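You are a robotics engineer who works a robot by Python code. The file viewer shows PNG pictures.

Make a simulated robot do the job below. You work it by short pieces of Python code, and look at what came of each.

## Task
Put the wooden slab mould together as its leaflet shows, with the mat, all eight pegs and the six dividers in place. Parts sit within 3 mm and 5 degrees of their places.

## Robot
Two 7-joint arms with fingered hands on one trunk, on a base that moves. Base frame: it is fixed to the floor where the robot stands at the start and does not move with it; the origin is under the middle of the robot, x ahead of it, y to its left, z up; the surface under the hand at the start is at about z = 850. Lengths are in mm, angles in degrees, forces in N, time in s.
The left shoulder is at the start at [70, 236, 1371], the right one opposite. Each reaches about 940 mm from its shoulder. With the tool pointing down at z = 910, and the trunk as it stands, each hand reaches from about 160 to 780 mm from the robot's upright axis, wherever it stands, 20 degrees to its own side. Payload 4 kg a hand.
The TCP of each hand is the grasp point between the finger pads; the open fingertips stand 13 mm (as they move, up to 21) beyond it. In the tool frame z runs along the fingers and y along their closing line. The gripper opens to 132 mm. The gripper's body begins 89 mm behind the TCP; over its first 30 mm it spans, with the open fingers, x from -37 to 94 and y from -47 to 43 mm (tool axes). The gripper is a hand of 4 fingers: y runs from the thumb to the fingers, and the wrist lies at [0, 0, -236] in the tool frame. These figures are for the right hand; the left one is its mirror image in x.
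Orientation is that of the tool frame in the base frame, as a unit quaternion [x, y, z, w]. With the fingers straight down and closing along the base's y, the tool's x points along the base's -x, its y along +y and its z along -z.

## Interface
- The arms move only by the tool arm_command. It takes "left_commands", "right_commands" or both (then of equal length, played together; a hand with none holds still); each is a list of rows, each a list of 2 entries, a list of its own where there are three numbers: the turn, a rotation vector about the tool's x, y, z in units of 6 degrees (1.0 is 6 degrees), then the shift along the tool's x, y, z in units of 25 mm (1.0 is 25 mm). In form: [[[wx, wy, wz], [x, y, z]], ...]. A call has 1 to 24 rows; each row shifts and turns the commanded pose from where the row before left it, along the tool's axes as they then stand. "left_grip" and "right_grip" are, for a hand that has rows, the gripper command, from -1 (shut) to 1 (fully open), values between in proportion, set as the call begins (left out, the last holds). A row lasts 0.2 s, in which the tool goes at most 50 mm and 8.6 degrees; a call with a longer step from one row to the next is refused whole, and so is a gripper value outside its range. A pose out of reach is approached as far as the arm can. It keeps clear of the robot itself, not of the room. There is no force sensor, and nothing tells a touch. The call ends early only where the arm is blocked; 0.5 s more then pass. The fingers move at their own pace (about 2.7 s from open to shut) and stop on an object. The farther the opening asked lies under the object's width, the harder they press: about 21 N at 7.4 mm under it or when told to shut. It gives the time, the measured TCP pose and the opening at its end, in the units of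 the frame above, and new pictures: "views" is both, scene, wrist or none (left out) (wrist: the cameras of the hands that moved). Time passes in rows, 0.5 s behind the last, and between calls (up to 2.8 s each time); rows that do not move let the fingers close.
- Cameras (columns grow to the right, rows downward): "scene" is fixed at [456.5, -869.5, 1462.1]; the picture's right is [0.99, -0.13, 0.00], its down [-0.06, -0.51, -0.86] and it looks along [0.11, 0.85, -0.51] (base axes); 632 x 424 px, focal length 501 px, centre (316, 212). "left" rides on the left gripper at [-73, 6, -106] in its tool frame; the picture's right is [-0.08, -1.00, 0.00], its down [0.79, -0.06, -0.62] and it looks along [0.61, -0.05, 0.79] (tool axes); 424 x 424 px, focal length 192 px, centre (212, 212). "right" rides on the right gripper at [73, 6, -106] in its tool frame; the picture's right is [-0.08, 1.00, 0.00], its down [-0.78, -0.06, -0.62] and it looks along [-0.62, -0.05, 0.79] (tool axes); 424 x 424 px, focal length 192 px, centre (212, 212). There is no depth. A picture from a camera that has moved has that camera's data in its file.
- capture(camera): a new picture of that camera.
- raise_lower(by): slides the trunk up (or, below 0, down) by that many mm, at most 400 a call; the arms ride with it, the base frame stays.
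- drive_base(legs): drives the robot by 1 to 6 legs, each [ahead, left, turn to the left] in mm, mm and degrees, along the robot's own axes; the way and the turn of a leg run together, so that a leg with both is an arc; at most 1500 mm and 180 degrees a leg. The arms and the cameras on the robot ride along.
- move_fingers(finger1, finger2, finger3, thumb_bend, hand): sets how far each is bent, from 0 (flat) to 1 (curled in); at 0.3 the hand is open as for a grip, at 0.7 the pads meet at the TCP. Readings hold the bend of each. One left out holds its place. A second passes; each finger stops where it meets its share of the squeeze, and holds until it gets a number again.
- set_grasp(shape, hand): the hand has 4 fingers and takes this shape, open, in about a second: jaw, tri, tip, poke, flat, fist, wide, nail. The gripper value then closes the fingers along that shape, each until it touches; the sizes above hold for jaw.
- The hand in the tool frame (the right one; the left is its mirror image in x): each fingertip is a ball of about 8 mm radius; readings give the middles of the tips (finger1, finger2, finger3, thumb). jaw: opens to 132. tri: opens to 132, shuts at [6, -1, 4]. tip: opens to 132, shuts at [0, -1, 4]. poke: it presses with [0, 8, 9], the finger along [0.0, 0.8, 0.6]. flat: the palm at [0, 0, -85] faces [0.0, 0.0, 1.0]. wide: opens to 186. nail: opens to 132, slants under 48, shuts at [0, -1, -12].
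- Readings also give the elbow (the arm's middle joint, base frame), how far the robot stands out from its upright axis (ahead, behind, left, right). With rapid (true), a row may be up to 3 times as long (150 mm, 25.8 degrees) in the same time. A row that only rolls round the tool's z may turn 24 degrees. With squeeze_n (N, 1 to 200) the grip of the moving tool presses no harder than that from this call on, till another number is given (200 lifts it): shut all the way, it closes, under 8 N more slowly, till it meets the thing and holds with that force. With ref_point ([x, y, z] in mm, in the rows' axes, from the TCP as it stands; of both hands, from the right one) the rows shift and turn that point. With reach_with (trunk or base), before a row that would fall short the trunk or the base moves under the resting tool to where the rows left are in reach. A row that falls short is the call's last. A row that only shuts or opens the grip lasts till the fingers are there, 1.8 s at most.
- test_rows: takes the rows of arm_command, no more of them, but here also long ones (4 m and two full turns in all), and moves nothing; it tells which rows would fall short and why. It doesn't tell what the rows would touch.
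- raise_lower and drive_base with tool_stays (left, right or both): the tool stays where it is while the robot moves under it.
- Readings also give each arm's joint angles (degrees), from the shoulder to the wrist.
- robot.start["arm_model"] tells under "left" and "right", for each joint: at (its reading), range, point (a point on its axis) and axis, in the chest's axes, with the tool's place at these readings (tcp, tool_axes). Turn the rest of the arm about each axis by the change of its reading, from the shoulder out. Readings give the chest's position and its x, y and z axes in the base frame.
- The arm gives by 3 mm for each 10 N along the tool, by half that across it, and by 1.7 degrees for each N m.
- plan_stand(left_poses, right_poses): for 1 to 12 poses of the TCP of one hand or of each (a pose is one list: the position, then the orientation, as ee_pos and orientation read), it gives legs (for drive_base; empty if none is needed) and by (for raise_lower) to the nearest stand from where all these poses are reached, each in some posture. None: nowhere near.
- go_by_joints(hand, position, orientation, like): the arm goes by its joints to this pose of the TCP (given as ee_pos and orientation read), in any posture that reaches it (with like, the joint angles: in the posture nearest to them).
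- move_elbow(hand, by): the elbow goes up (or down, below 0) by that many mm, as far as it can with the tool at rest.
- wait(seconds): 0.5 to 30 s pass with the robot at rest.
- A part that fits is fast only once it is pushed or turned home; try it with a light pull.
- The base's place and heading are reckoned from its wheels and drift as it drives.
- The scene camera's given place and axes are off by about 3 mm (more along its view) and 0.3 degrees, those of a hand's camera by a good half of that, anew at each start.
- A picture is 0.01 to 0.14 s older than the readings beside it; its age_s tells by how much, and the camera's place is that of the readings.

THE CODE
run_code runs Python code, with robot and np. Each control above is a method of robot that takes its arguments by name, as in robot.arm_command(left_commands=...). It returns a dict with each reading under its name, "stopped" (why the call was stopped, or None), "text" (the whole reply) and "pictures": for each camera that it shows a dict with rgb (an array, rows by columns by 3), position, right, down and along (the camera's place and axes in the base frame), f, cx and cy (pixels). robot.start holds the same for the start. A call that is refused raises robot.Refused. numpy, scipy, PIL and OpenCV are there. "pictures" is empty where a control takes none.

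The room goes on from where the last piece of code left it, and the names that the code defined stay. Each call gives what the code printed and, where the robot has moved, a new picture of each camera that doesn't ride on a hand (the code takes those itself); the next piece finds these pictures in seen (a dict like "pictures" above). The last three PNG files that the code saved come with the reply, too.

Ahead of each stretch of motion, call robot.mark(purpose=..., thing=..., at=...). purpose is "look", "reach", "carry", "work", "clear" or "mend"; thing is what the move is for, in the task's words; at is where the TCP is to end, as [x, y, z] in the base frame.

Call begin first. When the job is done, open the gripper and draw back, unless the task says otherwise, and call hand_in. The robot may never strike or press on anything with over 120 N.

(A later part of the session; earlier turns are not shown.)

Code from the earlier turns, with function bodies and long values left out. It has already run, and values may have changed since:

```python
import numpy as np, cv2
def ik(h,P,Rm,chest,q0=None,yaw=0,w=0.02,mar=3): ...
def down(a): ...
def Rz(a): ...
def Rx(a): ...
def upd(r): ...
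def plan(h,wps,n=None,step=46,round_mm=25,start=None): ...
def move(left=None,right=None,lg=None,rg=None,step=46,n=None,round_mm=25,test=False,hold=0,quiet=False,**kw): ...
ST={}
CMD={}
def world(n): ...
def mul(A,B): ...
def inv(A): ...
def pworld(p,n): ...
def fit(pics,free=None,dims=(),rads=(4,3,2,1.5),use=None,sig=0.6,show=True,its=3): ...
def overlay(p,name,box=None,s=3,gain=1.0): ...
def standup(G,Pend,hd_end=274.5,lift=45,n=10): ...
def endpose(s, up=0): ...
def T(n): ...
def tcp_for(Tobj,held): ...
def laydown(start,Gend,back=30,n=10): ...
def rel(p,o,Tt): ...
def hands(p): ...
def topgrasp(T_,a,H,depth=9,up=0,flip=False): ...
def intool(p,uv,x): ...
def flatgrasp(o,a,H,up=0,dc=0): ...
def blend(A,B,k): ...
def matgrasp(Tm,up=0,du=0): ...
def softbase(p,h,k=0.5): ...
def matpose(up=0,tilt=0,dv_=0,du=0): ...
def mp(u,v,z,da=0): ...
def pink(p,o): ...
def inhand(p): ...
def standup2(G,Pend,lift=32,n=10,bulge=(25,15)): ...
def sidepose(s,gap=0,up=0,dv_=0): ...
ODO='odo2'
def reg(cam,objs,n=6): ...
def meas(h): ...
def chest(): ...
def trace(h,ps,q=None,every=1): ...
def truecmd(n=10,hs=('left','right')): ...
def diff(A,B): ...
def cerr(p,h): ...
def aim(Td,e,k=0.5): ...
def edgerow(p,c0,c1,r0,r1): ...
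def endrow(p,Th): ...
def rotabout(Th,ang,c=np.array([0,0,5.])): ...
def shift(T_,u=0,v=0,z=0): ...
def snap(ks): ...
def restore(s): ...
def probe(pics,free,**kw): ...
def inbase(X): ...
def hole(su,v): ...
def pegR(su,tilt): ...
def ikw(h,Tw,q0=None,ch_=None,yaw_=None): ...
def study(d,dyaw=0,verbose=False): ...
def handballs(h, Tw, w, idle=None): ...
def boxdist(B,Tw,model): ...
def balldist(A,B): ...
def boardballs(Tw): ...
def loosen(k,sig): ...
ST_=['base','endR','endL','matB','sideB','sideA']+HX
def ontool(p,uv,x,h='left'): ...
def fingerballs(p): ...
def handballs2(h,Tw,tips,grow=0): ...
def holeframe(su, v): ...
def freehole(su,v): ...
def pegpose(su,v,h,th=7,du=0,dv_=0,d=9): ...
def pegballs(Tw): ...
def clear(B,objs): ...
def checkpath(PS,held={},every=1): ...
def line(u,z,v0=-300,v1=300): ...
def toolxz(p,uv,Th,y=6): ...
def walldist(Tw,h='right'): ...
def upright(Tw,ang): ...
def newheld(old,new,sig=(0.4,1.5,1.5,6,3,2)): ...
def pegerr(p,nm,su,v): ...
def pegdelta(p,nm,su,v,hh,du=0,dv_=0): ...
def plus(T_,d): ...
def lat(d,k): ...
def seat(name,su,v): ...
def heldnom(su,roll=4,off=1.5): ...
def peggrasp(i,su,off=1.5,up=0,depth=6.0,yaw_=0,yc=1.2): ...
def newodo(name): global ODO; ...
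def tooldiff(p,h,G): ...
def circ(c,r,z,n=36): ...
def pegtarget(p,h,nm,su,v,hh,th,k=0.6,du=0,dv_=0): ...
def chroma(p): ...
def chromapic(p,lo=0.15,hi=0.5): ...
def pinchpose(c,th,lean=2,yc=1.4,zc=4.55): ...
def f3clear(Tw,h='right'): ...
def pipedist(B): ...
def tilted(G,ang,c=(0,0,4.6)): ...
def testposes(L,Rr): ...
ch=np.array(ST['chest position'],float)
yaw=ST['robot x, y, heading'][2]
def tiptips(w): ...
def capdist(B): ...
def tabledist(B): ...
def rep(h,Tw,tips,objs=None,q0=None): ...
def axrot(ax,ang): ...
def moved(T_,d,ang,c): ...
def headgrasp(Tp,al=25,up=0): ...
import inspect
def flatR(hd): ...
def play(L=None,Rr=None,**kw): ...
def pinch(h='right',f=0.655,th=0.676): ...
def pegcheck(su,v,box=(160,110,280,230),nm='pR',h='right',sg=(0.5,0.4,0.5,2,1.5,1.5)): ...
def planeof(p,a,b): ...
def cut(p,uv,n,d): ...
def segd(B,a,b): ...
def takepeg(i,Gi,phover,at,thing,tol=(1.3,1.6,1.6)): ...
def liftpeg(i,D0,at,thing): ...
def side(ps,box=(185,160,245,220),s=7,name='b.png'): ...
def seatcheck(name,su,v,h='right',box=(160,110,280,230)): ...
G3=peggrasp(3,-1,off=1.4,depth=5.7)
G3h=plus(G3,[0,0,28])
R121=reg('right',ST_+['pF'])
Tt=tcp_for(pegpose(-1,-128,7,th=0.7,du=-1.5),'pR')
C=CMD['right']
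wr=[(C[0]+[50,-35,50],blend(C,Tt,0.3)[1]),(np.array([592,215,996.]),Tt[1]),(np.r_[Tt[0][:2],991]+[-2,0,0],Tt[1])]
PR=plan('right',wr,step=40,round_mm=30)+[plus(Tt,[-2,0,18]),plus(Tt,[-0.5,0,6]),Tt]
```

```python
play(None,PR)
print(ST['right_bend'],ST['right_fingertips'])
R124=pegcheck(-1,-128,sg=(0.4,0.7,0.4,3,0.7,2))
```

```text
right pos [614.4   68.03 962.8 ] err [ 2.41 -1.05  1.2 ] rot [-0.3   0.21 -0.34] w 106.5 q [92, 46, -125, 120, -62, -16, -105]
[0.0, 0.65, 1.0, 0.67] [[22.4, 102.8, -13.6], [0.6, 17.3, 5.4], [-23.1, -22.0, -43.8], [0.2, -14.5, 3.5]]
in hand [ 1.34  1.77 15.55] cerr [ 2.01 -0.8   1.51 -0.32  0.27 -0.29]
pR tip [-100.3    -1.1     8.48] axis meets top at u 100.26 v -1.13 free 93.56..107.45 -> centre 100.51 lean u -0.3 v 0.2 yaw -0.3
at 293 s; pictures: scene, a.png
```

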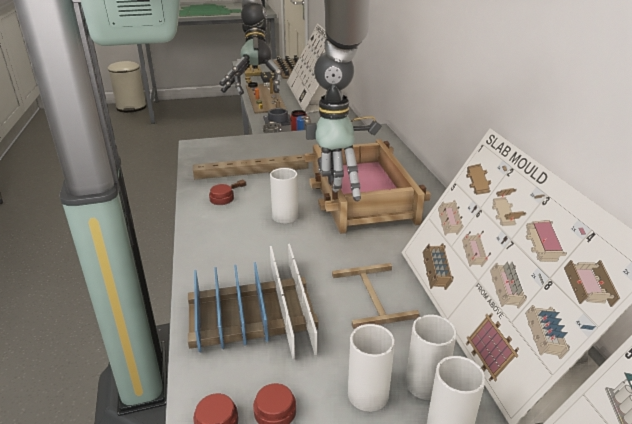

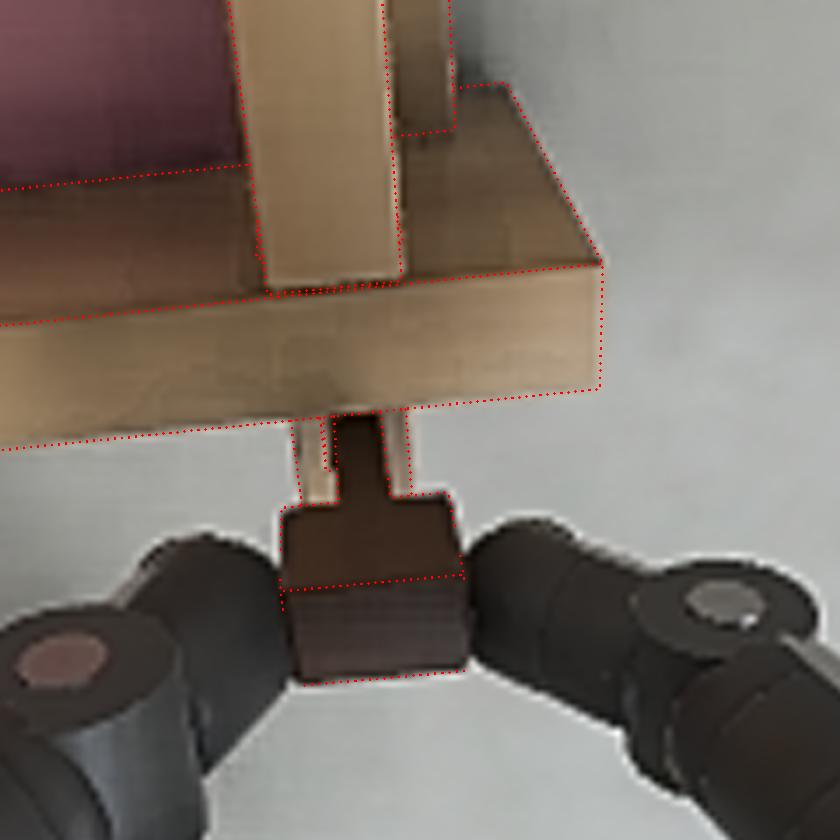

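```python
d=pegdelta(R124,'pR',-1,-128,2.0); print(d)
move(right=[plus(CMD['right'],d+[0.4,0,0.3])],n=2)
R125=pegcheck(-1,-128,sg=(0.2,0.4,0.2,1.5,0.3,1))
```

```text
[-0.3   1.09 -6.48]
right pos [611.8   68.94 956.3 ] err [-0.29 -1.24  0.88] rot [-0.3   0.21 -0.34] w 106.5 q [91, 46, -125, 119, -62, -16, -105]
in hand [ 1.34  1.77 15.55] cerr [ 0.45 -0.68  1.55 -0.37  0.29 -0.31]
pR tip [-101.68    0.22    2.35] axis meets top at u 101.67 v 0.21 free 93.56..107.45 -> centre 100.51 lean u -0.3 v 0.1 yaw -0.3
at 294 s; pictures: scene, a.png
```

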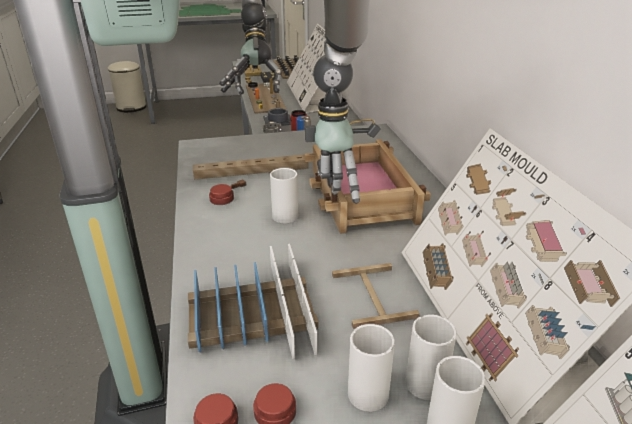

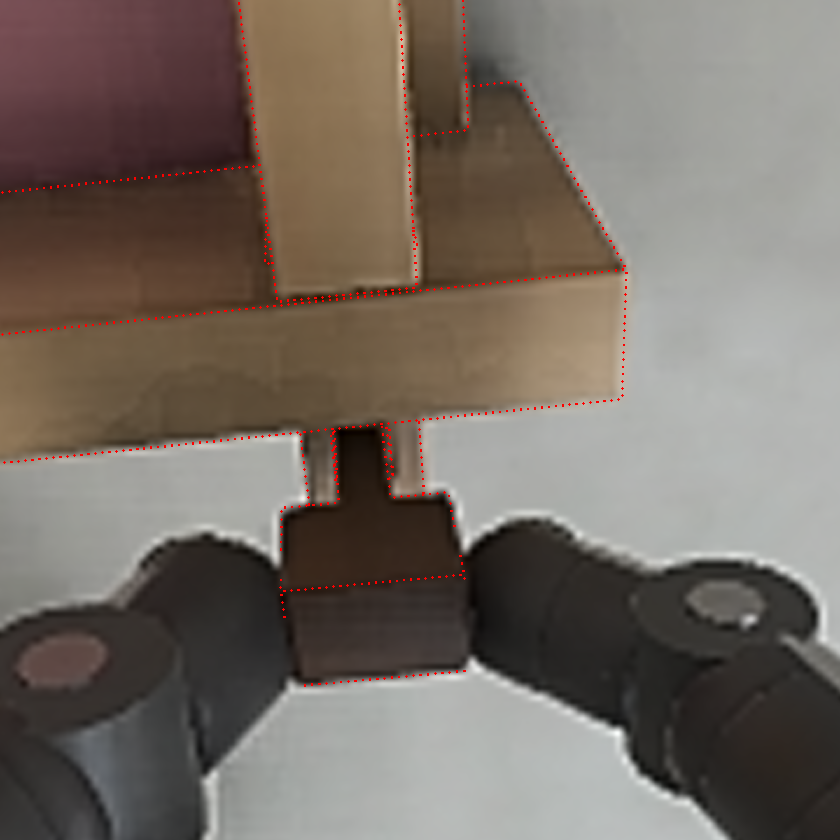

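```python
d=pegdelta(R125,'pR',-1,-128,-2.2,du=0.3); print(d)
move(right=[plus(CMD['right'],[d[0],d[1],-1.0]),plus(CMD['right'],d)],n=2,round_mm=0)
R126=pegcheck(-1,-128,sg=(0.4,0.4,0.6,1.5,1,1)); side([R124,R125,R126])
```

```text
[ 1.49 -0.11 -4.55]
right pos [612.8   69.04 953.2 ] err [-0.79 -1.02  2.33] rot [-0.3   0.21 -0.34] w 106.5 q [91, 46, -125, 119, -61, -16, -105]
in hand [ 1.34  1.8  15.53] cerr [-0.17 -0.81  2.48 -0.36  0.24 -0.33]
pR tip [-100.77    0.04   -1.25] axis meets top at u 100.78 v 0.03 free 93.56..107.45 -> centre 100.51 lean u -0.3 v -0.3 yaw -0.4
at 295 s; pictures: scene, a.png, b.png
```

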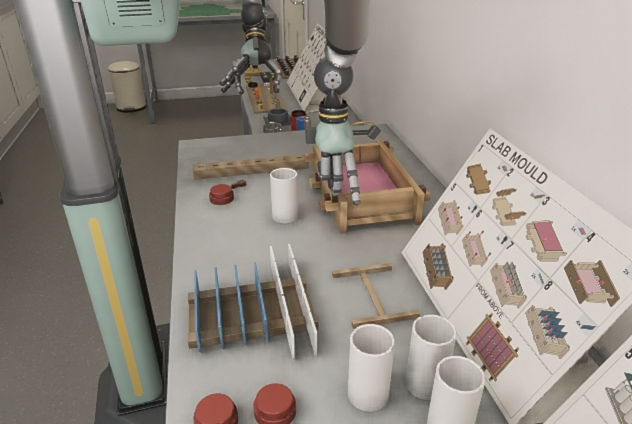

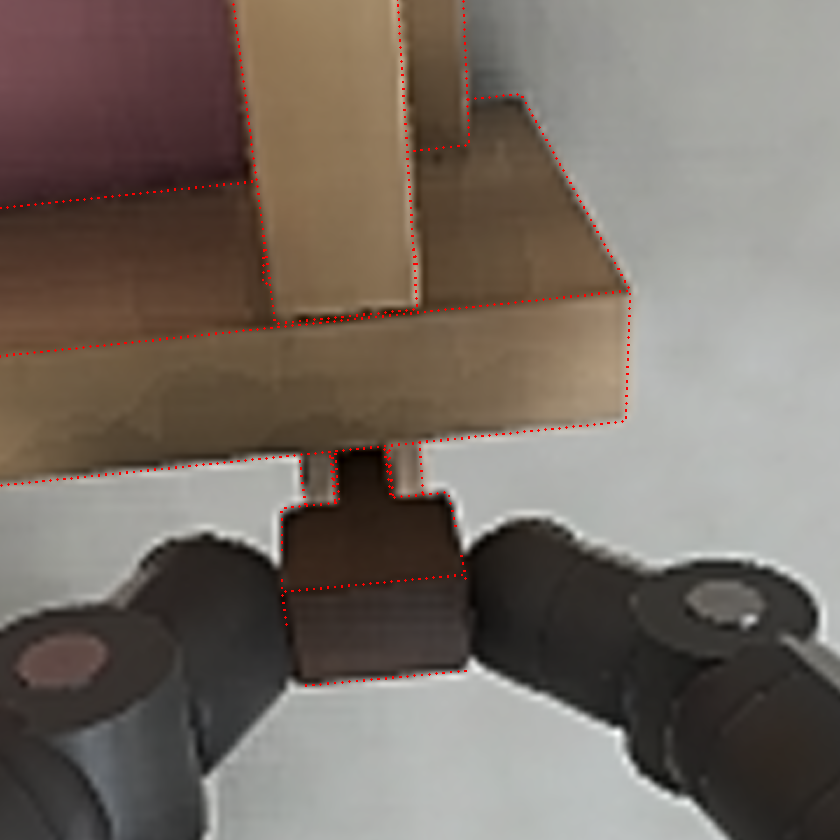

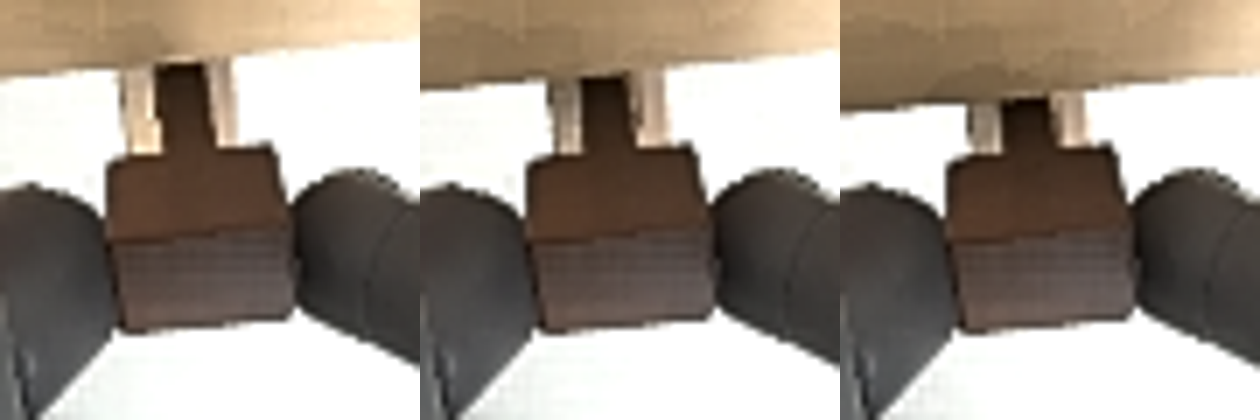

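```python
robot.mark(purpose='work',thing='peg: push home in the near-right end-board tenon',at=[613,69,934])
move(right=[shift(CMD['right'],z=-4.5)],n=2,round_mm=0)
R127=pegcheck(-1,-128,sg=(0.4,0.4,0.6,1.5,1,1)); side([R125,R126,R127])
```

```text
right pos [614.2   70.33 947.9 ] err [0.61 0.27 1.53] rot [-0.3   0.21 -0.34] w 106.5 q [90, 45, -125, 118, -61, -17, -106]
in hand [ 1.29  1.96 15.57] cerr [ 0.03  0.09  1.23 -0.18  0.34 -0.45]
pR tip [-100.61    0.77   -7.04] axis meets top at u 100.65 v 0.75 free 93.56..107.45 -> centre 100.51 lean u -0.3 v -0.2 yaw -0.8
at 295 s; pictures: scene, a.png, b.png
```

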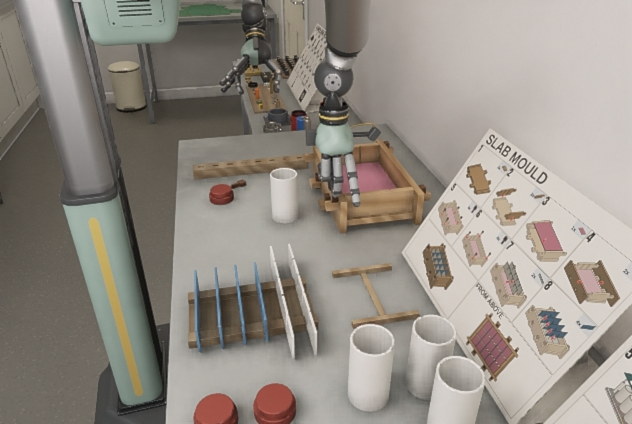

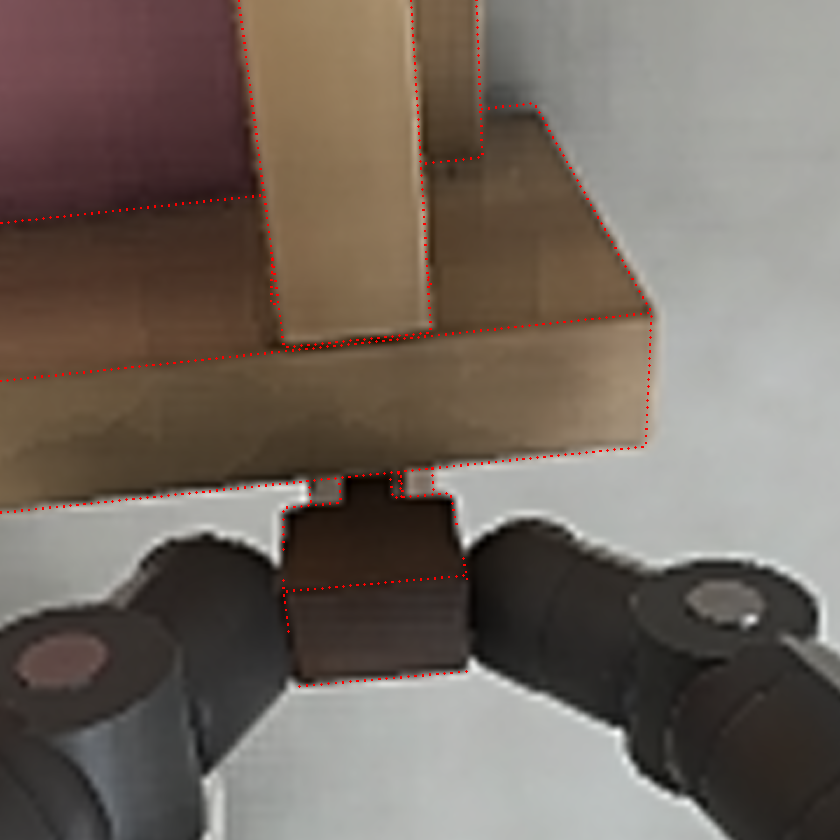

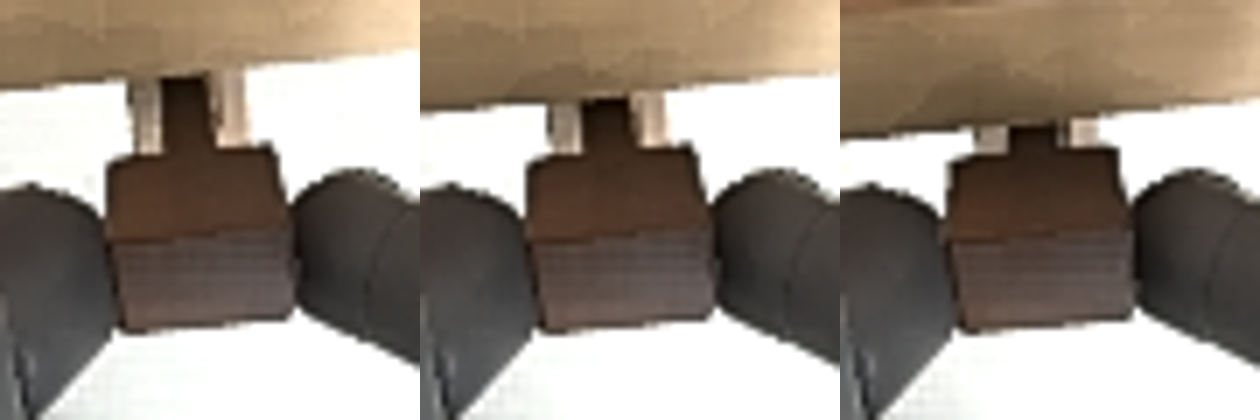

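```python
move(right=[shift(CMD['right'],u=-0.4,v=-0.4,z=-6),shift(CMD['right'],u=-0.9,v=-0.4,z=-12.3)],n=3,round_mm=0)
R128=pegcheck(-1,-128,sg=(0.3,0.4,0.4,1.5,0.5,1)); print(ST['right_fingertips'])
D=mul(inv(holeframe(-1,-128)),pworld(R128,'pR'))
if D[0][2]<7.5:
    robot.mark(purpose='clear',thing='peg in the near-right end-board tenon',at=[613,69,990])
    pinch(f=0.59,th=0.61)
    R129=seatcheck('qNRe',-1,-128)
    side([R128,R129])
```

```text
right pos [613.5   68.74 935.  ] err [ 0.78 -0.86  0.93] rot [-0.3   0.21 -0.34] w 106.6 q [89, 45, -125, 117, -59, -18, -107]
in hand [ 1.32  1.83 15.6 ] cerr [ 0.26 -0.28  1.97 -0.35  0.33 -0.27]
pR tip [-101.26    0.16  -18.64] axis meets top at u 101.36 v 0.01 free 93.56..107.45 -> centre 100.51 lean u -0.3 v -0.4 yaw -0.3
[[22.4, 102.8, -13.6], [0.6, 17.3, 5.4], [-23.1, -22.0, -43.8], [0.2, -14.5, 3.5]]
[0.0, 0.59, 1.0, 0.6] [[22.4, 102.8, -13.6], [0.1, 26.3, 4.8], [-23.1, -22.0, -43.8], [0.3, -24.9, 3.0]]
pics [(251, 'r', 726, 0.24)]
qNRe           [-100.41   -0.15   45.6     1.17   -1.09    0.65] d [ 0.1  -0.15  1.12  0.66 -1.08  1.18] sd [0.73 0.37 0.96 1.39 1.81 1.28]
[-100.41   -0.15    1.12]
at 297 s; pictures: scene, a.png, b.png
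```

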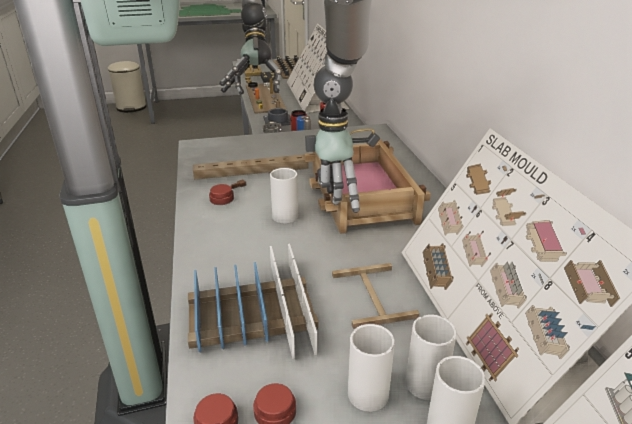

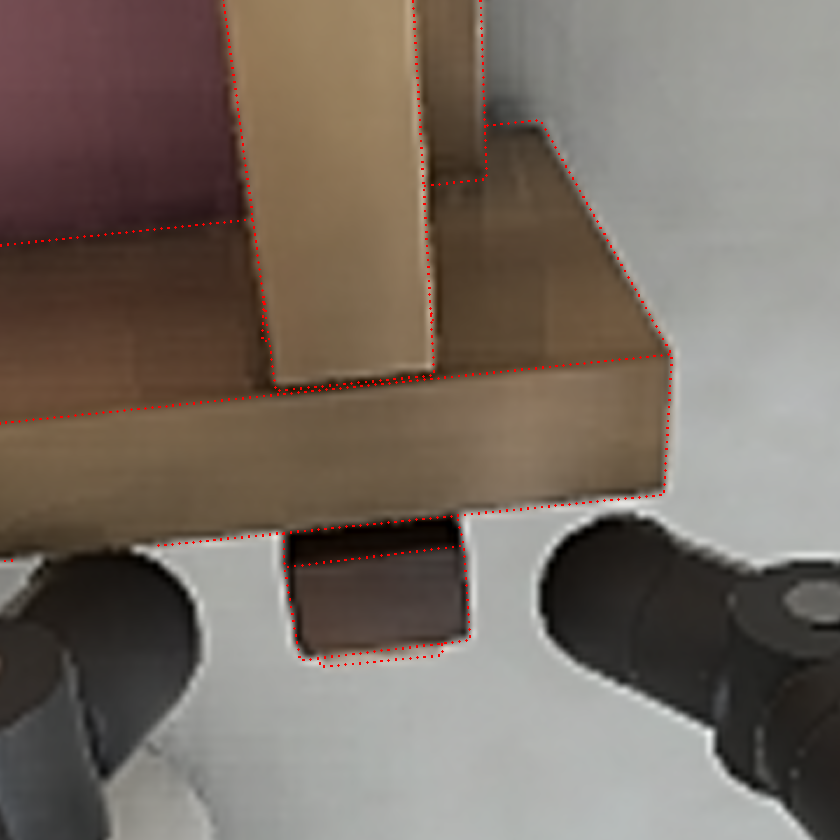

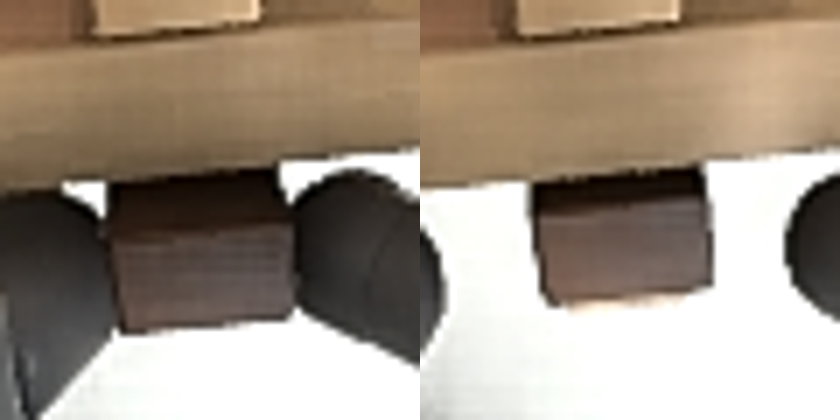

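```python
def flatpeggrasp(Tp,al=25,rho=1.2,along=9.0,up=0):
    zp=Tp[1][:,2].copy(); zp[2]=0; zp/=np.linalg.norm(zp); side=np.cross([0,0,1],zp)
    R0=np.c_[zp,-side,[0,0,-1]]
    Rb=axrot(side,al)@R0@Rx(-rho)
    c=Tp[0]+zp*along
    P=c-Rb@[0,1.4,4.6]
    # put the lower of the two tips on the table
    low=min((P+Rb@[0,17,5.3])[2]-8,(P+Rb@[0,-15,3.7])[2]-9)
    P[2]+=850.4-low+up
    return P,Rb
GF=flatpeggrasp(world('pF')); print(GF)
print((GF[0]+GF[1]@[0,17,5.3])[2]-850.4,(GF[0]+GF[1]@[0,-15,3.7])[2]-850.4)
tp=ST['right_fingertips']
rep('right',GF,tp)
Dn=mul(inv(GF),world('pF')); print(Dn)
for sgn in (0,180):
  for hh in (7,-10,-22):
    Tp=pegpose(-1,128,hh,th=0.5); Tp=(Tp[0],Tp[1]@Rz(sgn))
    Tt=mul(Tp,inv(Dn)); print(sgn,hh,np.round(Tt[1][:,2],2),end=' '); rep('right',Tt,[[22.4,102.8,-13.6],[0,17,5.3],[-23,-22,-44],[0,-15,3.7]],q0=ikw('right',GF)[0])
```

```text
(array([411.17, 299.62, 863.04]), array([[ 0.76,  0.55, -0.34],
       [ 0.49, -0.84, -0.25],
       [-0.42,  0.02, -0.91]]))
8.157594473010363 9.0
[411. 300. 863.] ['holder 68.1', 'holder 72.9', 'holder 42.6', 'holder 4.0'] body holder 34.7 table 0.1 cap 39 pipe 66 ([68, -7, -121, 87, -70, 4, -108], 0.0)
(array([-6.93,  1.27, 11.03]), array([[-0.42,  0.  ,  0.91],
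       [ 0.02,  1.  ,  0.01],
       [-0.91,  0.02, -0.42]]))
0 7 [-0.9  -0.04 -0.43] [604. 321. 957.] ['sideA 74.7', 'sideA 17.9', 'endL 10.8', 'sideA 16.9'] body endL 37.3 table 90.4 cap 224 pipe 159 ([63, -5, -142, 26, 73, 112, -169], 50.5)
0 -10 [-0.9  -0.04 -0.43] [604. 321. 940.] ['endL 61.2', 'sideA 1.5', 'endL -6.2', 'sideA 0.3'] body endL 20.3 table 73.4 cap 220 pipe 159 ([61, -6, -143, 24, 74, 112, -169], 57.1)
0 -22 [-0.9  -0.04 -0.43] [604. 321. 928.] ['endL 49.8', 'sideA -8.4', 'endL -9.2', 'sideA -9.6'] body endL 8.3 table 61.4 cap 217 pipe 160 ([60, -6, -143, 22, 74, 112, -169], 62.0)
180 7 [ 0.91  0.05 -0.42] [590. 323. 957.] ['sideA 49.6', 'sideA 19.2', 'endL 32.8', 'sideA 18.7'] body holder 94.5 table 89.9 cap 121 pipe 90 ([54, 6, -121, 104, -27, -112, -119], 0.0)
180 -10 [ 0.91  0.05 -0.42] [590. 323. 940.] ['sideA 33.8', 'sideA 4.7', 'endL 21.2', 'sideA 4.4'] body holder 78.5 table 72.9 cap 107 pipe 88 ([49, 6, -117, 100, -41, -112, -109], 0.0)
180 -22 [ 0.91  0.05 -0.42] [590. 323. 928.] ['sideA 23.6', 'sideA 1.4', 'endL 16.8', 'sideA 1.0'] body holder 67.3 table 60.9 cap 97 pipe 88 ([48, 6, -117, 97, -44, -111, -106], 0.0)
at 297 s; pictures: none, as the robot has not moved
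```

```python
print(ch,yaw,[ (j['range']) for j in robot.start['arm_model']['right']['joints']] if 'joints' in robot.start['arm_model']['right'] else robot.start['arm_model']['right'])
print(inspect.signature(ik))
Tp=pegpose(-1,128,-10,th=0.5); Tp=(Tp[0],Tp[1]@Rz(180)); TI=mul(Tp,inv(Dn))
for dz in (0,-55,-100,-150,-200):
    c2=np.array(ch,float)+[0,0,dz]
    qg,e=ikw('right',GF,ch_=c2); q=qg
    for k in np.linspace(0,1,12)[1:]:
        B_k=blend(GF,TI,k); q,e2=ikw('right',plus(B_k,[0,0,40*np.sin(np.pi*k)]),q0=q,ch_=c2)
    print(dz,qg,e,q,e2)
```

```text
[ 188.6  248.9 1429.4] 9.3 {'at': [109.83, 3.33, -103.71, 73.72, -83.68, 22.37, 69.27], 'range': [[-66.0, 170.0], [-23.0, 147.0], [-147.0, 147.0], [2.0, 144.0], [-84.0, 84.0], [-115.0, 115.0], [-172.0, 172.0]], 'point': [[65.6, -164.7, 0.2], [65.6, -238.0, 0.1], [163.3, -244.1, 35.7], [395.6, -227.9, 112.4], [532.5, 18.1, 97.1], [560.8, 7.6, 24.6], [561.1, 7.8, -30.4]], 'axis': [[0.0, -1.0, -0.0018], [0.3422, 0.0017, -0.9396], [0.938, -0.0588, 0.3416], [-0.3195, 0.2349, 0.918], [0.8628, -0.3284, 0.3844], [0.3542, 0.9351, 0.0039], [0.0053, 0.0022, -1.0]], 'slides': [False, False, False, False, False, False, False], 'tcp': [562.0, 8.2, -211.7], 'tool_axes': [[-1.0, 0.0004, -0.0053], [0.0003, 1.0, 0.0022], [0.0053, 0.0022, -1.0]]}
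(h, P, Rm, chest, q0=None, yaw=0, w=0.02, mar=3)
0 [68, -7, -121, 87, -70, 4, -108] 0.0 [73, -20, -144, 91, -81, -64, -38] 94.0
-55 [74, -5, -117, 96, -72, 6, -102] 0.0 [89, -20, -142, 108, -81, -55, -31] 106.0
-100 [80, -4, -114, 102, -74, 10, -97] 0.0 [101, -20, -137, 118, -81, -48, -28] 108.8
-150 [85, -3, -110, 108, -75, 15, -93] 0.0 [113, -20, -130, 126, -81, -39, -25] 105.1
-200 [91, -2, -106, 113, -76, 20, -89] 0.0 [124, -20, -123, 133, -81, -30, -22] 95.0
at 297 s; pictures: none, as the robot has not moved
```

```python
import itertools,time
RG={h:np.array(robot.start['arm_model'][h]['range']) for h in ('left','right')}
def marg(h,q): q=np.array(q); return np.minimum(q-RG[h][:,0],RG[h][:,1]-q)
def track(h,PS,q0,c2,y2):
    q=q0; worst=0; mm=np.full(7,999.)
    for P_ in PS:
        q,e=ikw(h,P_,q0=q,ch_=c2,yaw_=y2); worst=max(worst,e); mm=np.minimum(mm,marg(h,q))
    return q,worst,mm
def arc(A,B,n=10,hgt=40): return [plus(blend(A,B,k),[0,0,hgt*np.sin(np.pi*k)]) for k in np.linspace(0,1,n)[1:]]
t0=time.time()
for dx,dy,dyw,dz in itertools.product((0,-100,-200),(0,100),(0,20),(0,-120)):
    c2=np.array(ch,float)+[dx,dy,dz]; y2=yaw+dyw
    qg,e=ikw('right',GF,q0=[74,-5,-117,96,-72,6,-102],ch_=c2,yaw_=y2)
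    q,w,mm=track('right',arc(GF,TI),qg,c2,y2)
    print(dx,dy,dyw,dz,qg,e,q,w,mm.astype(int))
print(time.time()-t0)
```

```text
0 0 0 0 [69, -7, -122, 87, -69, 5, -107] 0.0 [73, -20, -144, 91, -81, -64, -38] 94.0 [85  3  3 30  3 51 75]
0 0 0 -120 [80, -3, -111, 105, -77, 10, -96] 0.0 [106, -20, -134, 122, -81, -44, -27] 108.1 [61  3 13 14  3 71 85]
0 0 20 0 [68, 13, -121, 102, -63, -3, -96] 0.0 [93, -20, -144, 113, -81, -30, -12] 129.3 [77  3  3 19  3 81 87]
0 0 20 -120 [80, 17, -112, 120, -71, 4, -83] 0.0 [111, -20, -142, 131, -81, -27, -2] 108.4 [ 58   3   5   3   3  88 101]
0 100 0 0 [71, 7, -125, 103, -66, -3, -108] 0.0 [61, 13, -137, 113, -20, -112, -111] 51.2 [80  3  3 16  3  3 61]
0 100 0 -120 [82, 11, -115, 121, -74, 5, -96] 0.0 [109, -20, -144, 133, -81, -47, -13] 105.5 [59  3  3  3  3 68 86]
0 100 20 0 [69, 26, -127, 115, -59, -11, -98] 0.0 [99, -20, -144, 128, -81, -23, 1] 161.6 [71  3  3  7  3 69 84]
0 100 20 -120 [81, 31, -119, 134, -68, -4, -84] 0.0 [112, -20, -144, 141, -81, -24, 7] 120.6 [58  3  3  3  3 89 99]
-100 0 0 0 [74, -8, -125, 73, -68, 14, -121] 0.0 [73, -18, -144, 83, -81, -66, -42] 34.3 [85  3  3 37  3 49 61]
-100 0 0 -120 [85, -1, -113, 91, -78, 17, -113] 0.0 [101, -20, -140, 110, -81, -49, -31] 51.3 [64  3  7 24  3 66 68]
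-100 0 20 0 [73, 18, -121, 93, -64, 6, -109] 0.0 [77, 3, -144, 97, -81, -65, -33] 82.2 [82 19  3 24  3 50 72]
-100 0 20 -120 [84, 24, -113, 110, -73, 11, -99] 0.0 [112, -20, -144, 125, -81, -25, -7] 73.5 [58  3  3  9  3 84 82]
-100 100 0 0 [75, 8, -126, 89, -66, 7, -121] 0.0 [58, 18, -118, 101, -72, -102, -78] 24.3 [85 17  3 24  3 13 59]
-100 100 0 -120 [86, 14, -116, 107, -76, 12, -113] 0.0 [106, -15, -144, 122, -81, -49, -25] 61.1 [61  4  3  9  3 66 67]
-100 100 20 0 [74, 32, -127, 106, -60, -1, -112] 0.0 [51, 40, -115, 113, -50, -111, -91] 40.1 [85 39  3 13  3  4 68]
-100 100 20 -120 [86, 39, -119, 123, -71, 5, -102] 0.0 [117, -20, -144, 140, -81, -22, 5] 108.7 [53  3  3  3  3 76 78]
-200 0 0 0 [77, -15, -139, 51, -63, 34, -133] 0.0 [75, -8, -138, 78, -61, -70, -71] 0 [79 15  9 48 23 45 50]
-200 0 0 -120 [88, -6, -121, 70, -77, 28, -131] 0.0 [94, -15, -139, 95, -81, -56, -44] 0 [69  8  8 36  3 59 51]
-200 0 20 0 [77, 18, -125, 78, -64, 16, -123] 0.0 [77, 5, -144, 88, -81, -67, -37] 21.4 [83 28  3 33  3 48 58]
-200 0 20 -120 [88, 25, -117, 94, -75, 18, -117] 0.0 [99, 8, -144, 111, -81, -55, -36] 44.3 [66 28  3 20  3 60 64]
-200 100 0 0 [78, 3, -131, 70, -66, 19, -135] 0.0 [79, 9, -142, 94, -36, -80, -92] 0 [81 32  5 36 21 35 45]
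-200 100 0 -120 [90, 11, -120, 87, -77, 20, -130] 0.0 [76, 22, -112, 109, -81, -86, -77] 0 [71 39 23 24  3 29 50]
-200 100 20 0 [78, 32, -128, 91, -62, 9, -126] 0.0 [70, 36, -131, 105, -51, -93, -81] 0 [82 59 16 23 24 22 53]
-200 100 20 -120 [90, 41, -121, 107, -74, 13, -120] 0.0 [69, 55, -109, 126, -46, -97, -108] 24.0 [65 51  3  8  3 18 60]
5.3763427734375
at 297 s; pictures: none, as the robot has not moved
```

```python
for al in (25,32):
    G=flatpeggrasp(world('pF'),al=al); D=mul(inv(G),world('pF')); TI2=mul(Tp,inv(D))
    for dx,dy,dyw,dz in ((0,0,0,0),(0,0,0,-100),(-80,0,0,0),(-80,0,0,-100),(-120,0,0,-55),(-150,0,0,-55),(-150,0,-10,-55),(-100,0,-10,-55),(-50,0,-20,-55),(0,0,-30,-55)):
        c2=np.array(ch,float)+[dx,dy,dz]; y2=yaw+dyw
        o=''
        for h,q0 in (('right',[74,-5,-117,96,-72,6,-102]),('left',[71,4,-117,84,-67,8,100])):
            qg,e=ikw(h,G,q0=q0,ch_=c2,yaw_=y2); q,w,mm=track(h,arc(G,TI2),qg,c2,y2)
            o+=' | %s %s %.0f %s %.0f'%(h[0],qg,e,q,w)
        print(al,dx,dy,dyw,dz,o)
```

```text
25 0 0 0 0  | r [69, -7, -122, 87, -69, 5, -107] 0 [73, -20, -144, 91, -81, -64, -38] 94 | l [65, 20, -117, 105, -53, -7, 104] 0 [53, 9, -121, 105, -68, -110, 94] 54
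25 0 0 0 -100  | r [78, -4, -113, 102, -75, 9, -98] 0 [101, -20, -137, 118, -81, -48, -28] 109 | l [74, 23, -110, 119, -61, -4, 116] 0 [99, -20, -144, 123, -81, -62, 152] 86
25 -80 0 0 0  | r [73, -7, -124, 76, -69, 12, -118] 0 [73, -18, -144, 85, -81, -66, -42] 47 | l [68, 16, -114, 92, -55, 3, 98] 0 [65, -1, -129, 94, -78, -93, 115] 0
25 -80 0 0 -100  | r [82, -2, -114, 92, -76, 15, -111] 0 [98, -20, -141, 109, -81, -51, -31] 63 | l [77, 20, -108, 106, -63, 6, 108] 0 [97, -20, -144, 112, -81, -62, 147] 39
25 -120 0 0 -55  | r [80, -5, -120, 79, -73, 17, -120] 0 [87, -20, -144, 94, -81, -56, -37] 35 | l [74, 16, -110, 92, -61, 9, 99] 0 [73, 0, -125, 99, -81, -87, 114] 0
25 -150 0 0 -55  | r [81, -6, -122, 73, -72, 20, -125] 0 [86, -19, -144, 91, -81, -58, -40] 18 | l [75, 13, -111, 85, -61, 12, 96] 0 [82, -7, -136, 97, -67, -77, 114] 0
25 -150 0 -10 -55  | r [76, -20, -122, 56, -80, 21, -137] 0 [76, -15, -129, 84, -77, -74, -65] 0 | l [74, 27, -110, 95, -58, 8, 101] 0 [69, 14, -118, 102, -81, -91, 110] 0
25 -100 0 -10 -55  | r [79, -18, -123, 71, -74, 20, -125] 0 [78, -20, -135, 88, -81, -69, -53] 28 | l [73, 30, -111, 105, -57, 2, 105] 0 [60, 22, -110, 110, -68, -102, 90] 25
25 -50 0 -20 -55  | r [72, -20, -115, 75, -81, 7, -126] 20 [55, -11, -111, 90, -78, -100, -89] 26 | l [70, 43, -114, 119, -51, -8, 112] 0 [62, 30, -124, 122, -33, -112, 71] 73
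25 0 0 -30 -55  | r [68, -20, -113, 85, -81, 0, -125] 52 [54, -18, -117, 93, -72, -100, -95] 36 | l [66, 53, -119, 130, -43, -20, 115] 0 [103, -15, -144, 129, -81, -29, 169] 150
32 0 0 0 0  | r [68, -10, -123, 78, -71, 14, -113] 0 [78, -20, -143, 99, -81, -58, -35] 70 | l [64, 21, -115, 100, -53, 2, 99] 0 [53, 12, -115, 108, -71, -103, 92] 26
32 0 0 0 -100  | r [77, -6, -113, 95, -78, 17, -104] 0 [102, -20, -134, 120, -81, -43, -28] 81 | l [73, 25, -109, 115, -59, 4, 110] 0 [101, -20, -141, 125, -81, -57, 152] 59
32 -80 0 0 0  | r [72, -12, -127, 66, -71, 23, -124] 0 [79, -20, -144, 91, -81, -57, -38] 24 | l [67, 16, -114, 86, -56, 12, 93] 0 [72, -3, -133, 99, -74, -81, 116] 0
32 -80 0 0 -100  | r [81, -6, -116, 82, -79, 23, -117] 0 [100, -20, -138, 111, -81, -46, -32] 36 | l [75, 21, -107, 101, -62, 14, 102] 0 [98, -20, -142, 115, -81, -58, 147] 14
32 -120 0 0 -55  | r [79, -10, -124, 68, -76, 27, -127] 0 [89, -20, -142, 98, -81, -51, -36] 10 | l [73, 16, -110, 86, -61, 17, 94] 0 [83, -3, -131, 103, -72, -73, 114] 0
32 -150 0 0 -55  | r [80, -13, -129, 61, -74, 33, -132] 0 [87, -15, -138, 94, -81, -56, -45] 0 | l [74, 12, -111, 79, -62, 21, 91] 0 [87, -3, -134, 101, -58, -68, 103] 0
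32 -150 0 -10 -55  | r [76, -20, -123, 54, -81, 26, -140] 24 [81, -13, -127, 88, -71, -65, -71] 0 | l [73, 27, -109, 90, -58, 17, 96] 0 [81, 8, -128, 105, -78, -75, 118] 0
32 -100 0 -10 -55  | r [75, -20, -122, 61, -81, 24, -133] 10 [83, -20, -133, 93, -81, -61, -53] 11 | l [71, 30, -110, 100, -56, 11, 100] 0 [90, -8, -144, 111, -81, -64, 145] 23
32 -50 0 -20 -55  | r [72, -20, -116, 73, -81, 14, -128] 40 [54, -9, -104, 93, -81, -94, -93] 19 | l [69, 45, -113, 115, -49, 1, 107] 0 [89, 7, -144, 122, -81, -68, 146] 75
32 0 0 -30 -55  | r [69, -20, -114, 83, -81, 6, -127] 71 [51, -15, -109, 94, -80, -96, -96] 52 | l [64, 56, -119, 127, -40, -10, 109] 0 [101, -10, -144, 131, -81, -34, 169] 121
at 297 s; pictures: none, as the robot has not moved
```

```python
res=[]
G=flatpeggrasp(world('pF'),al=25); D=mul(inv(G),world('pF'))
Tp2=pegpose(-1,128,-20,th=0.5); Tp2=(Tp2[0],Tp2[1]@Rz(180)); TI2=mul(Tp2,inv(D))
for dx,dy,dyw,dz in itertools.product((-180,-210,-240),(-30,30,80),(0,),(0,-55)):
    c2=np.array(ch,float)+[dx,dy,dz]; y2=yaw+dyw
    qg,e=ikw('right',G,q0=[74,-5,-117,96,-72,6,-102],ch_=c2,yaw_=y2); q,w,mm=track('right',arc(G,TI2,hgt=60),qg,c2,y2)
    o=[ikw('right',(np.array(P_,float),down(yw)),q0=[80,10,-117,80,-70,6,-100],ch_=c2,yaw_=y2)[1] for P_,yw in (((734,203,915),0),((701,273,915),-86),((335,-187,890),0),((517,-180,890),0))]
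    print(dx,dy,dyw,dz,qg,e,q,w,mm.astype(int),o)
```

```text
-180 -30 0 0 [76, -20, -140, 49, -63, 36, -130] 0.0 [73, -16, -141, 72, -67, -66, -63] 0 [77  7  6 49 17 49 54] [132.3, 21.6, 143.3, 191.4]
-180 -30 0 -55 [81, -14, -129, 59, -71, 30, -130] 0.0 [79, -16, -137, 80, -79, -64, -53] 0 [74  7 10 43  5 51 53] [122.6, 9.9, 133.8, 184.7]
-180 30 0 0 [76, -7, -131, 62, -67, 23, -132] 0.0 [72, -2, -135, 83, -61, -78, -73] 0 [80 21 12 40 20 37 50] [146.0, 5.0, 174.2, 220.2]
-180 30 0 -55 [82, -3, -124, 72, -72, 22, -129] 0.0 [83, -13, -144, 90, -81, -64, -42] 1.1 [75 10  3 35  3 51 53] [137.7, 0.0, 165.5, 214.0]
-180 80 0 0 [77, 1, -129, 71, -67, 18, -132] 0.0 [74, 6, -138, 91, -50, -82, -81] 0 [80 29  9 34 20 33 49] [160.2, 0.0, 200.6, 244.9]
-180 80 0 -55 [83, 5, -124, 80, -71, 18, -129] 0.0 [75, 10, -126, 98, -75, -85, -68] 0 [75 33 20 28  9 30 52] [152.9, 0.0, 192.9, 239.1]
-210 -30 0 0 [72, -20, -136, 38, -70, 34, -141] 7.2 [73, -11, -137, 71, -54, -68, -79] 0 [81 11 10 54 17 47 44] [147.8, 40.3, 150.8, 201.1]
-210 -30 0 -55 [83, -18, -137, 52, -67, 39, -132] 0.0 [81, -14, -138, 78, -69, -63, -63] 0 [71  9  9 47 15 52 51] [138.2, 28.6, 141.8, 194.8]
-210 30 0 0 [77, -10, -136, 55, -65, 30, -135] 0.0 [75, -3, -139, 81, -50, -73, -80] 0 [78 20  8 44 22 42 47] [160.5, 24.2, 181.3, 229.6]
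-210 30 0 -55 [83, -5, -128, 65, -71, 27, -134] 0.0 [80, 0, -132, 89, -65, -74, -72] 0 [74 23 15 38 16 41 48] [152.3, 12.7, 173.1, 223.8]
-210 80 0 0 [78, -1, -132, 64, -66, 23, -136] 0.0 [77, 5, -142, 89, -39, -77, -89] 0 [79 28  5 38 21 38 45] [173.9, 13.3, 207.4, 254.0]
-210 80 0 -55 [84, 3, -126, 74, -71, 22, -134] 0.0 [81, 9, -134, 97, -55, -78, -81] 0 [74 32 13 32 16 37 47] [166.8, 2.1, 199.9, 248.6]
-240 -30 0 0 [75, -20, -144, 40, -63, 41, -137] 17.8 [75, -12, -142, 67, -48, -62, -82] 0 [77  7  5 48 22 53 43] [163.4, 59.5, 158.7, 211.0]
-240 -30 0 -55 [80, -20, -139, 42, -71, 42, -140] 5.1 [81, -10, -136, 76, -58, -63, -76] 0 [73 11 11 51 17 52 44] [154.0, 47.7, 150.2, 205.2]
-240 30 0 0 [77, -14, -144, 46, -62, 39, -138] 0.0 [77, -4, -142, 78, -43, -68, -84] 0 [75 18  5 48 26 47 45] [175.1, 43.8, 188.9, 239.2]
-240 30 0 -55 [84, -9, -135, 57, -68, 34, -137] 0.0 [83, 0, -136, 86, -54, -69, -79] 0 [71 22 11 42 19 46 46] [167.1, 32.3, 181.1, 233.8]
-240 80 0 0 [78, -5, -138, 56, -64, 30, -139] 0.0 [79, 5, -144, 85, -31, -72, -95] 0 [76 26  3 42 24 43 43] [187.7, 33.3, 214.7, 263.4]
-240 80 0 -55 [84, 0, -130, 66, -70, 27, -139] 0.0 [84, 9, -138, 94, -42, -74, -91] 0 [73 30  9 37 17 41 43] [180.8, 22.0, 207.5, 258.4]
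at 297 s; pictures: none, as the robot has not moved
```

```python
robot.mark(purpose='clear',thing='peg in the near-right end-board tenon',at=[612,70,1015])
move(right=[plus(CMD['right'],[0,0,81])],step=35)
robot.mark(purpose='mend',thing='fallen peg: stand where it can be picked up and set in',at=[428,120,1015])
r=robot.drive_base(legs=[[-174.5,79.2,0]]); upd(r); print(r['stopped'],r['robot x, y, heading'],r['chest position'])
newodo('odo4')
R130=reg('right',ST_+['pF']); L130=reg('left',ST_+['pF'])
overlay(R130,'a.png',s=2); overlay(L130,'b.png',s=2)
```

```text
right pos [ 612.6    68.84 1015.5 ] err [-0.12 -0.76  0.43] rot [-0.3   0.21 -0.22] w 116.4 q [100, 48, -122, 126, -68, -10, -100]
None [0.8, 302.7, 9.6] [0.4, 303.5, 1423.8]
at 301 s; pictures: scene, a.png, b.png
```

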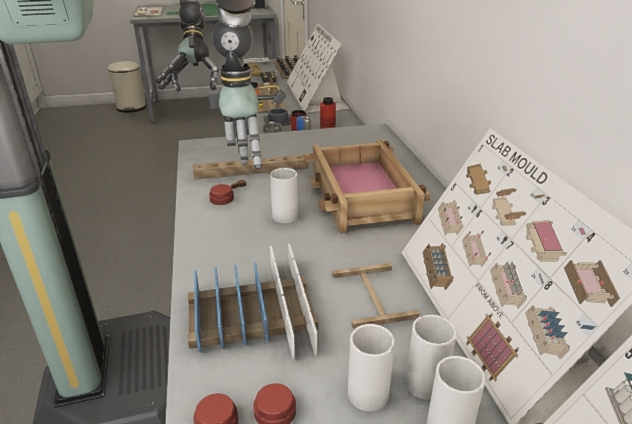

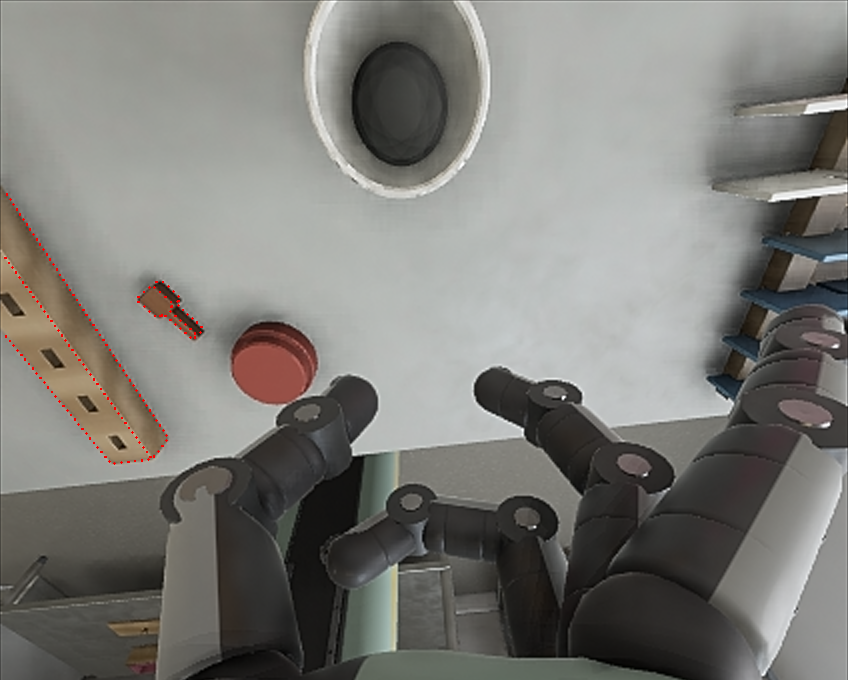

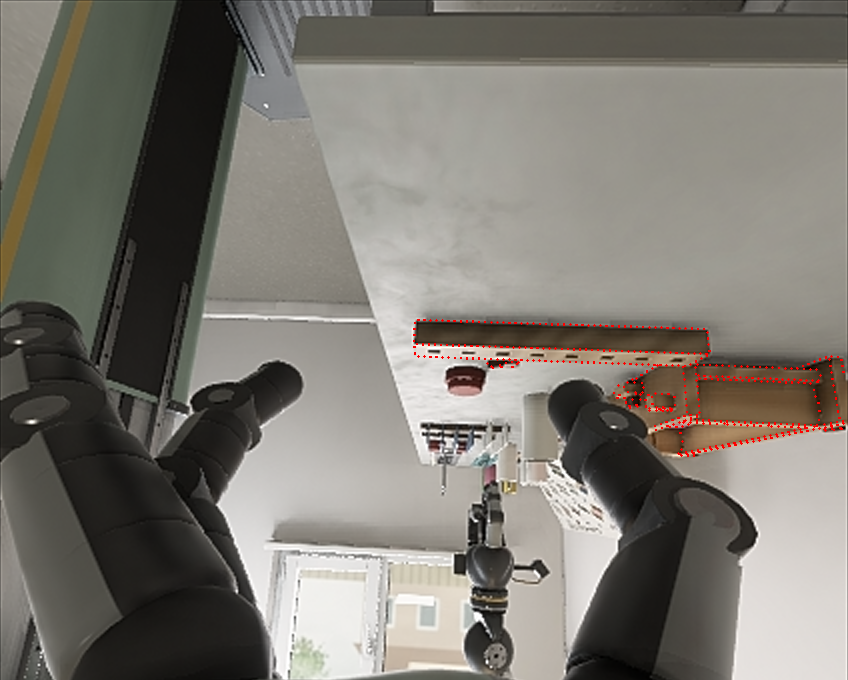

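```python
fit([R130,L130],free=[ODO]+hands(R130))
tc=truecmd()
for h in tc: CMD[h]=tc[h][0]; print(h,tc[h][0][0],tc[h][1:])
ch=np.array(ST['chest position']); yaw=ST['robot x, y, heading'][2]
GF=flatpeggrasp(world('pF'),al=25); GFh=plus(GF,[0,0,26])
C=CMD['right']
wr=[(np.array([418,270,960.]),blend(C,GF,0.8)[1]),plus(GF,[0,0,50]),GFh]
PR=plan('right',wr,step=40,round_mm=25)
checkpath({'right':PR}); print([round(capdist(handballs2('right',P_,ST['right_fingertips']))) for P_ in PR])
Dn=mul(inv(GF),world('pF')); Tp=pegpose(-1,128,7,th=0.5); Tp=(Tp[0],Tp[1]@Rz(180)); TI=mul(Tp,inv(Dn))
testposes(None,PR+[GF,plus(GF,[0,0,20])]+arc(plus(GF,[0,0,20]),TI,n=12,hgt=50)+[plus(TI,[0,0,-27])])
```

```text
pics [(252, 'r', 263, 0.2), (253, 'l', 371, 0.19)]
odo4           [ 0.25  1.43  0.   -0.22 -0.    0.  ] d [-0.39  1.36  0.   -0.    0.   -0.17] sd [0.88 0.97 0.   0.   0.   0.1 ]
left@300.60    [ 281.38  642.05 1013.08  -89.88  -40.16  179.97] d [-0.26  0.07 -0.25  0.03  0.14 -0.05] sd [0.6  0.61 0.46 0.08 0.05 0.08]
right@300.60   [ 424.93  122.62 1017.76    3.88   -0.51  177.51] d [ 0.25 -0.04  0.57 -0.03 -0.01 -0.01] sd [0.6  0.6  0.52 0.08 0.09 0.08]
left [ 285.61  641.49 1011.89] (np.float64(0.3716629676161761), 10)
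right [ 427.32  121.88 1015.81] (np.float64(0.3772122834649229), 10)
 | r [ 426.  135. 1011.] endR 171.4 pipe 59 | L-R 441
 | r [ 425.  162. 1001.] endR 157.8 pipe 52 | L-R 413
 | r [423. 195. 988.] endR 146.0 pipe 35 | L-R 379
 | r [421. 228. 976.] holder 130.7 pipe 19 | L-R 345
 | r [418. 261. 963.] holder 99.5 pipe 22 | L-R 312
 | r [414. 286. 934.] holder 61.6 pipe 50 | L-R 288
 | r [411. 299. 905.] holder 32.0 pipe 65 | L-R 275
 | r [411. 300. 889.] holder 19.3 pipe 66 | L-R 272
[132, 114, 96, 83, 76, 56, 42, 39]
every row is in reach
at 301 s; pictures: scene
```

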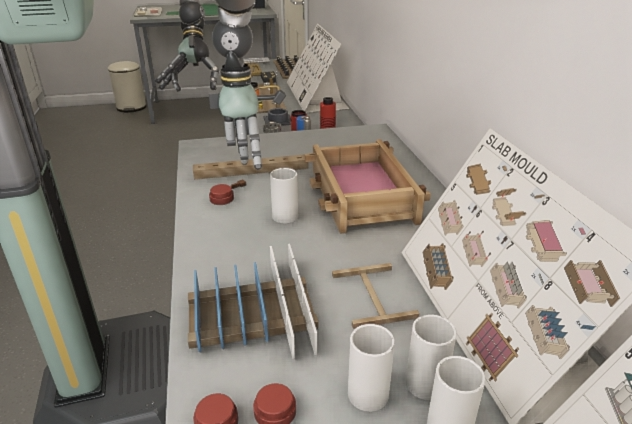

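```python
wr=[(np.array([412,278,978.]),blend(C,GF,0.75)[1]),plus(GF,[0,0,52]),GFh]
PR=plan('right',wr,step=40,round_mm=25)
print([round(pipedist(handballs2('right',P_,ST['right_fingertips']))) for P_ in PR])
robot.mark(purpose='mend',thing='fallen peg: pick it up by its head',at=GF[0].round().tolist())
play(None,PR)
R131=reg('right',ST_+['pF'])
fit([R131],free=hands(R131)[1:])
print(cerr(R131,'right')); print(probe([R131],['pF']))
overlay(R131,'a.png',s=2); print(ST['right_fingertips'])
```

```text
[61, 57, 47, 35, 34, 45, 59, 65, 66]
right pos [410.8  300.86 889.8 ] err [-0.37  1.23  0.76] rot [-0.12 -0.21  0.14] w 116.4 q [81, 0, -127, 73, -69, 20, -130]
pics [(254, 'r', 393, 0.19)]
right@302.90   [408.57 301.18 889.51  33.11  24.9  178.63] d [-0.97 -0.04 -0.18  0.02  0.04  0.11] sd [0.17 0.06 0.1  0.07 0.07 0.04]
[-1.2   1.42  0.47 -0.08 -0.17  0.2 ]
{'pF': array([ 0.32,  0.1 ,  0.  ,  0.02, -0.02, -1.17])}
[[22.4, 102.8, -13.6], [0.1, 26.3, 4.8], [-23.1, -22.0, -43.8], [0.3, -24.9, 3.0]]
at 303 s; pictures: scene, a.png
```

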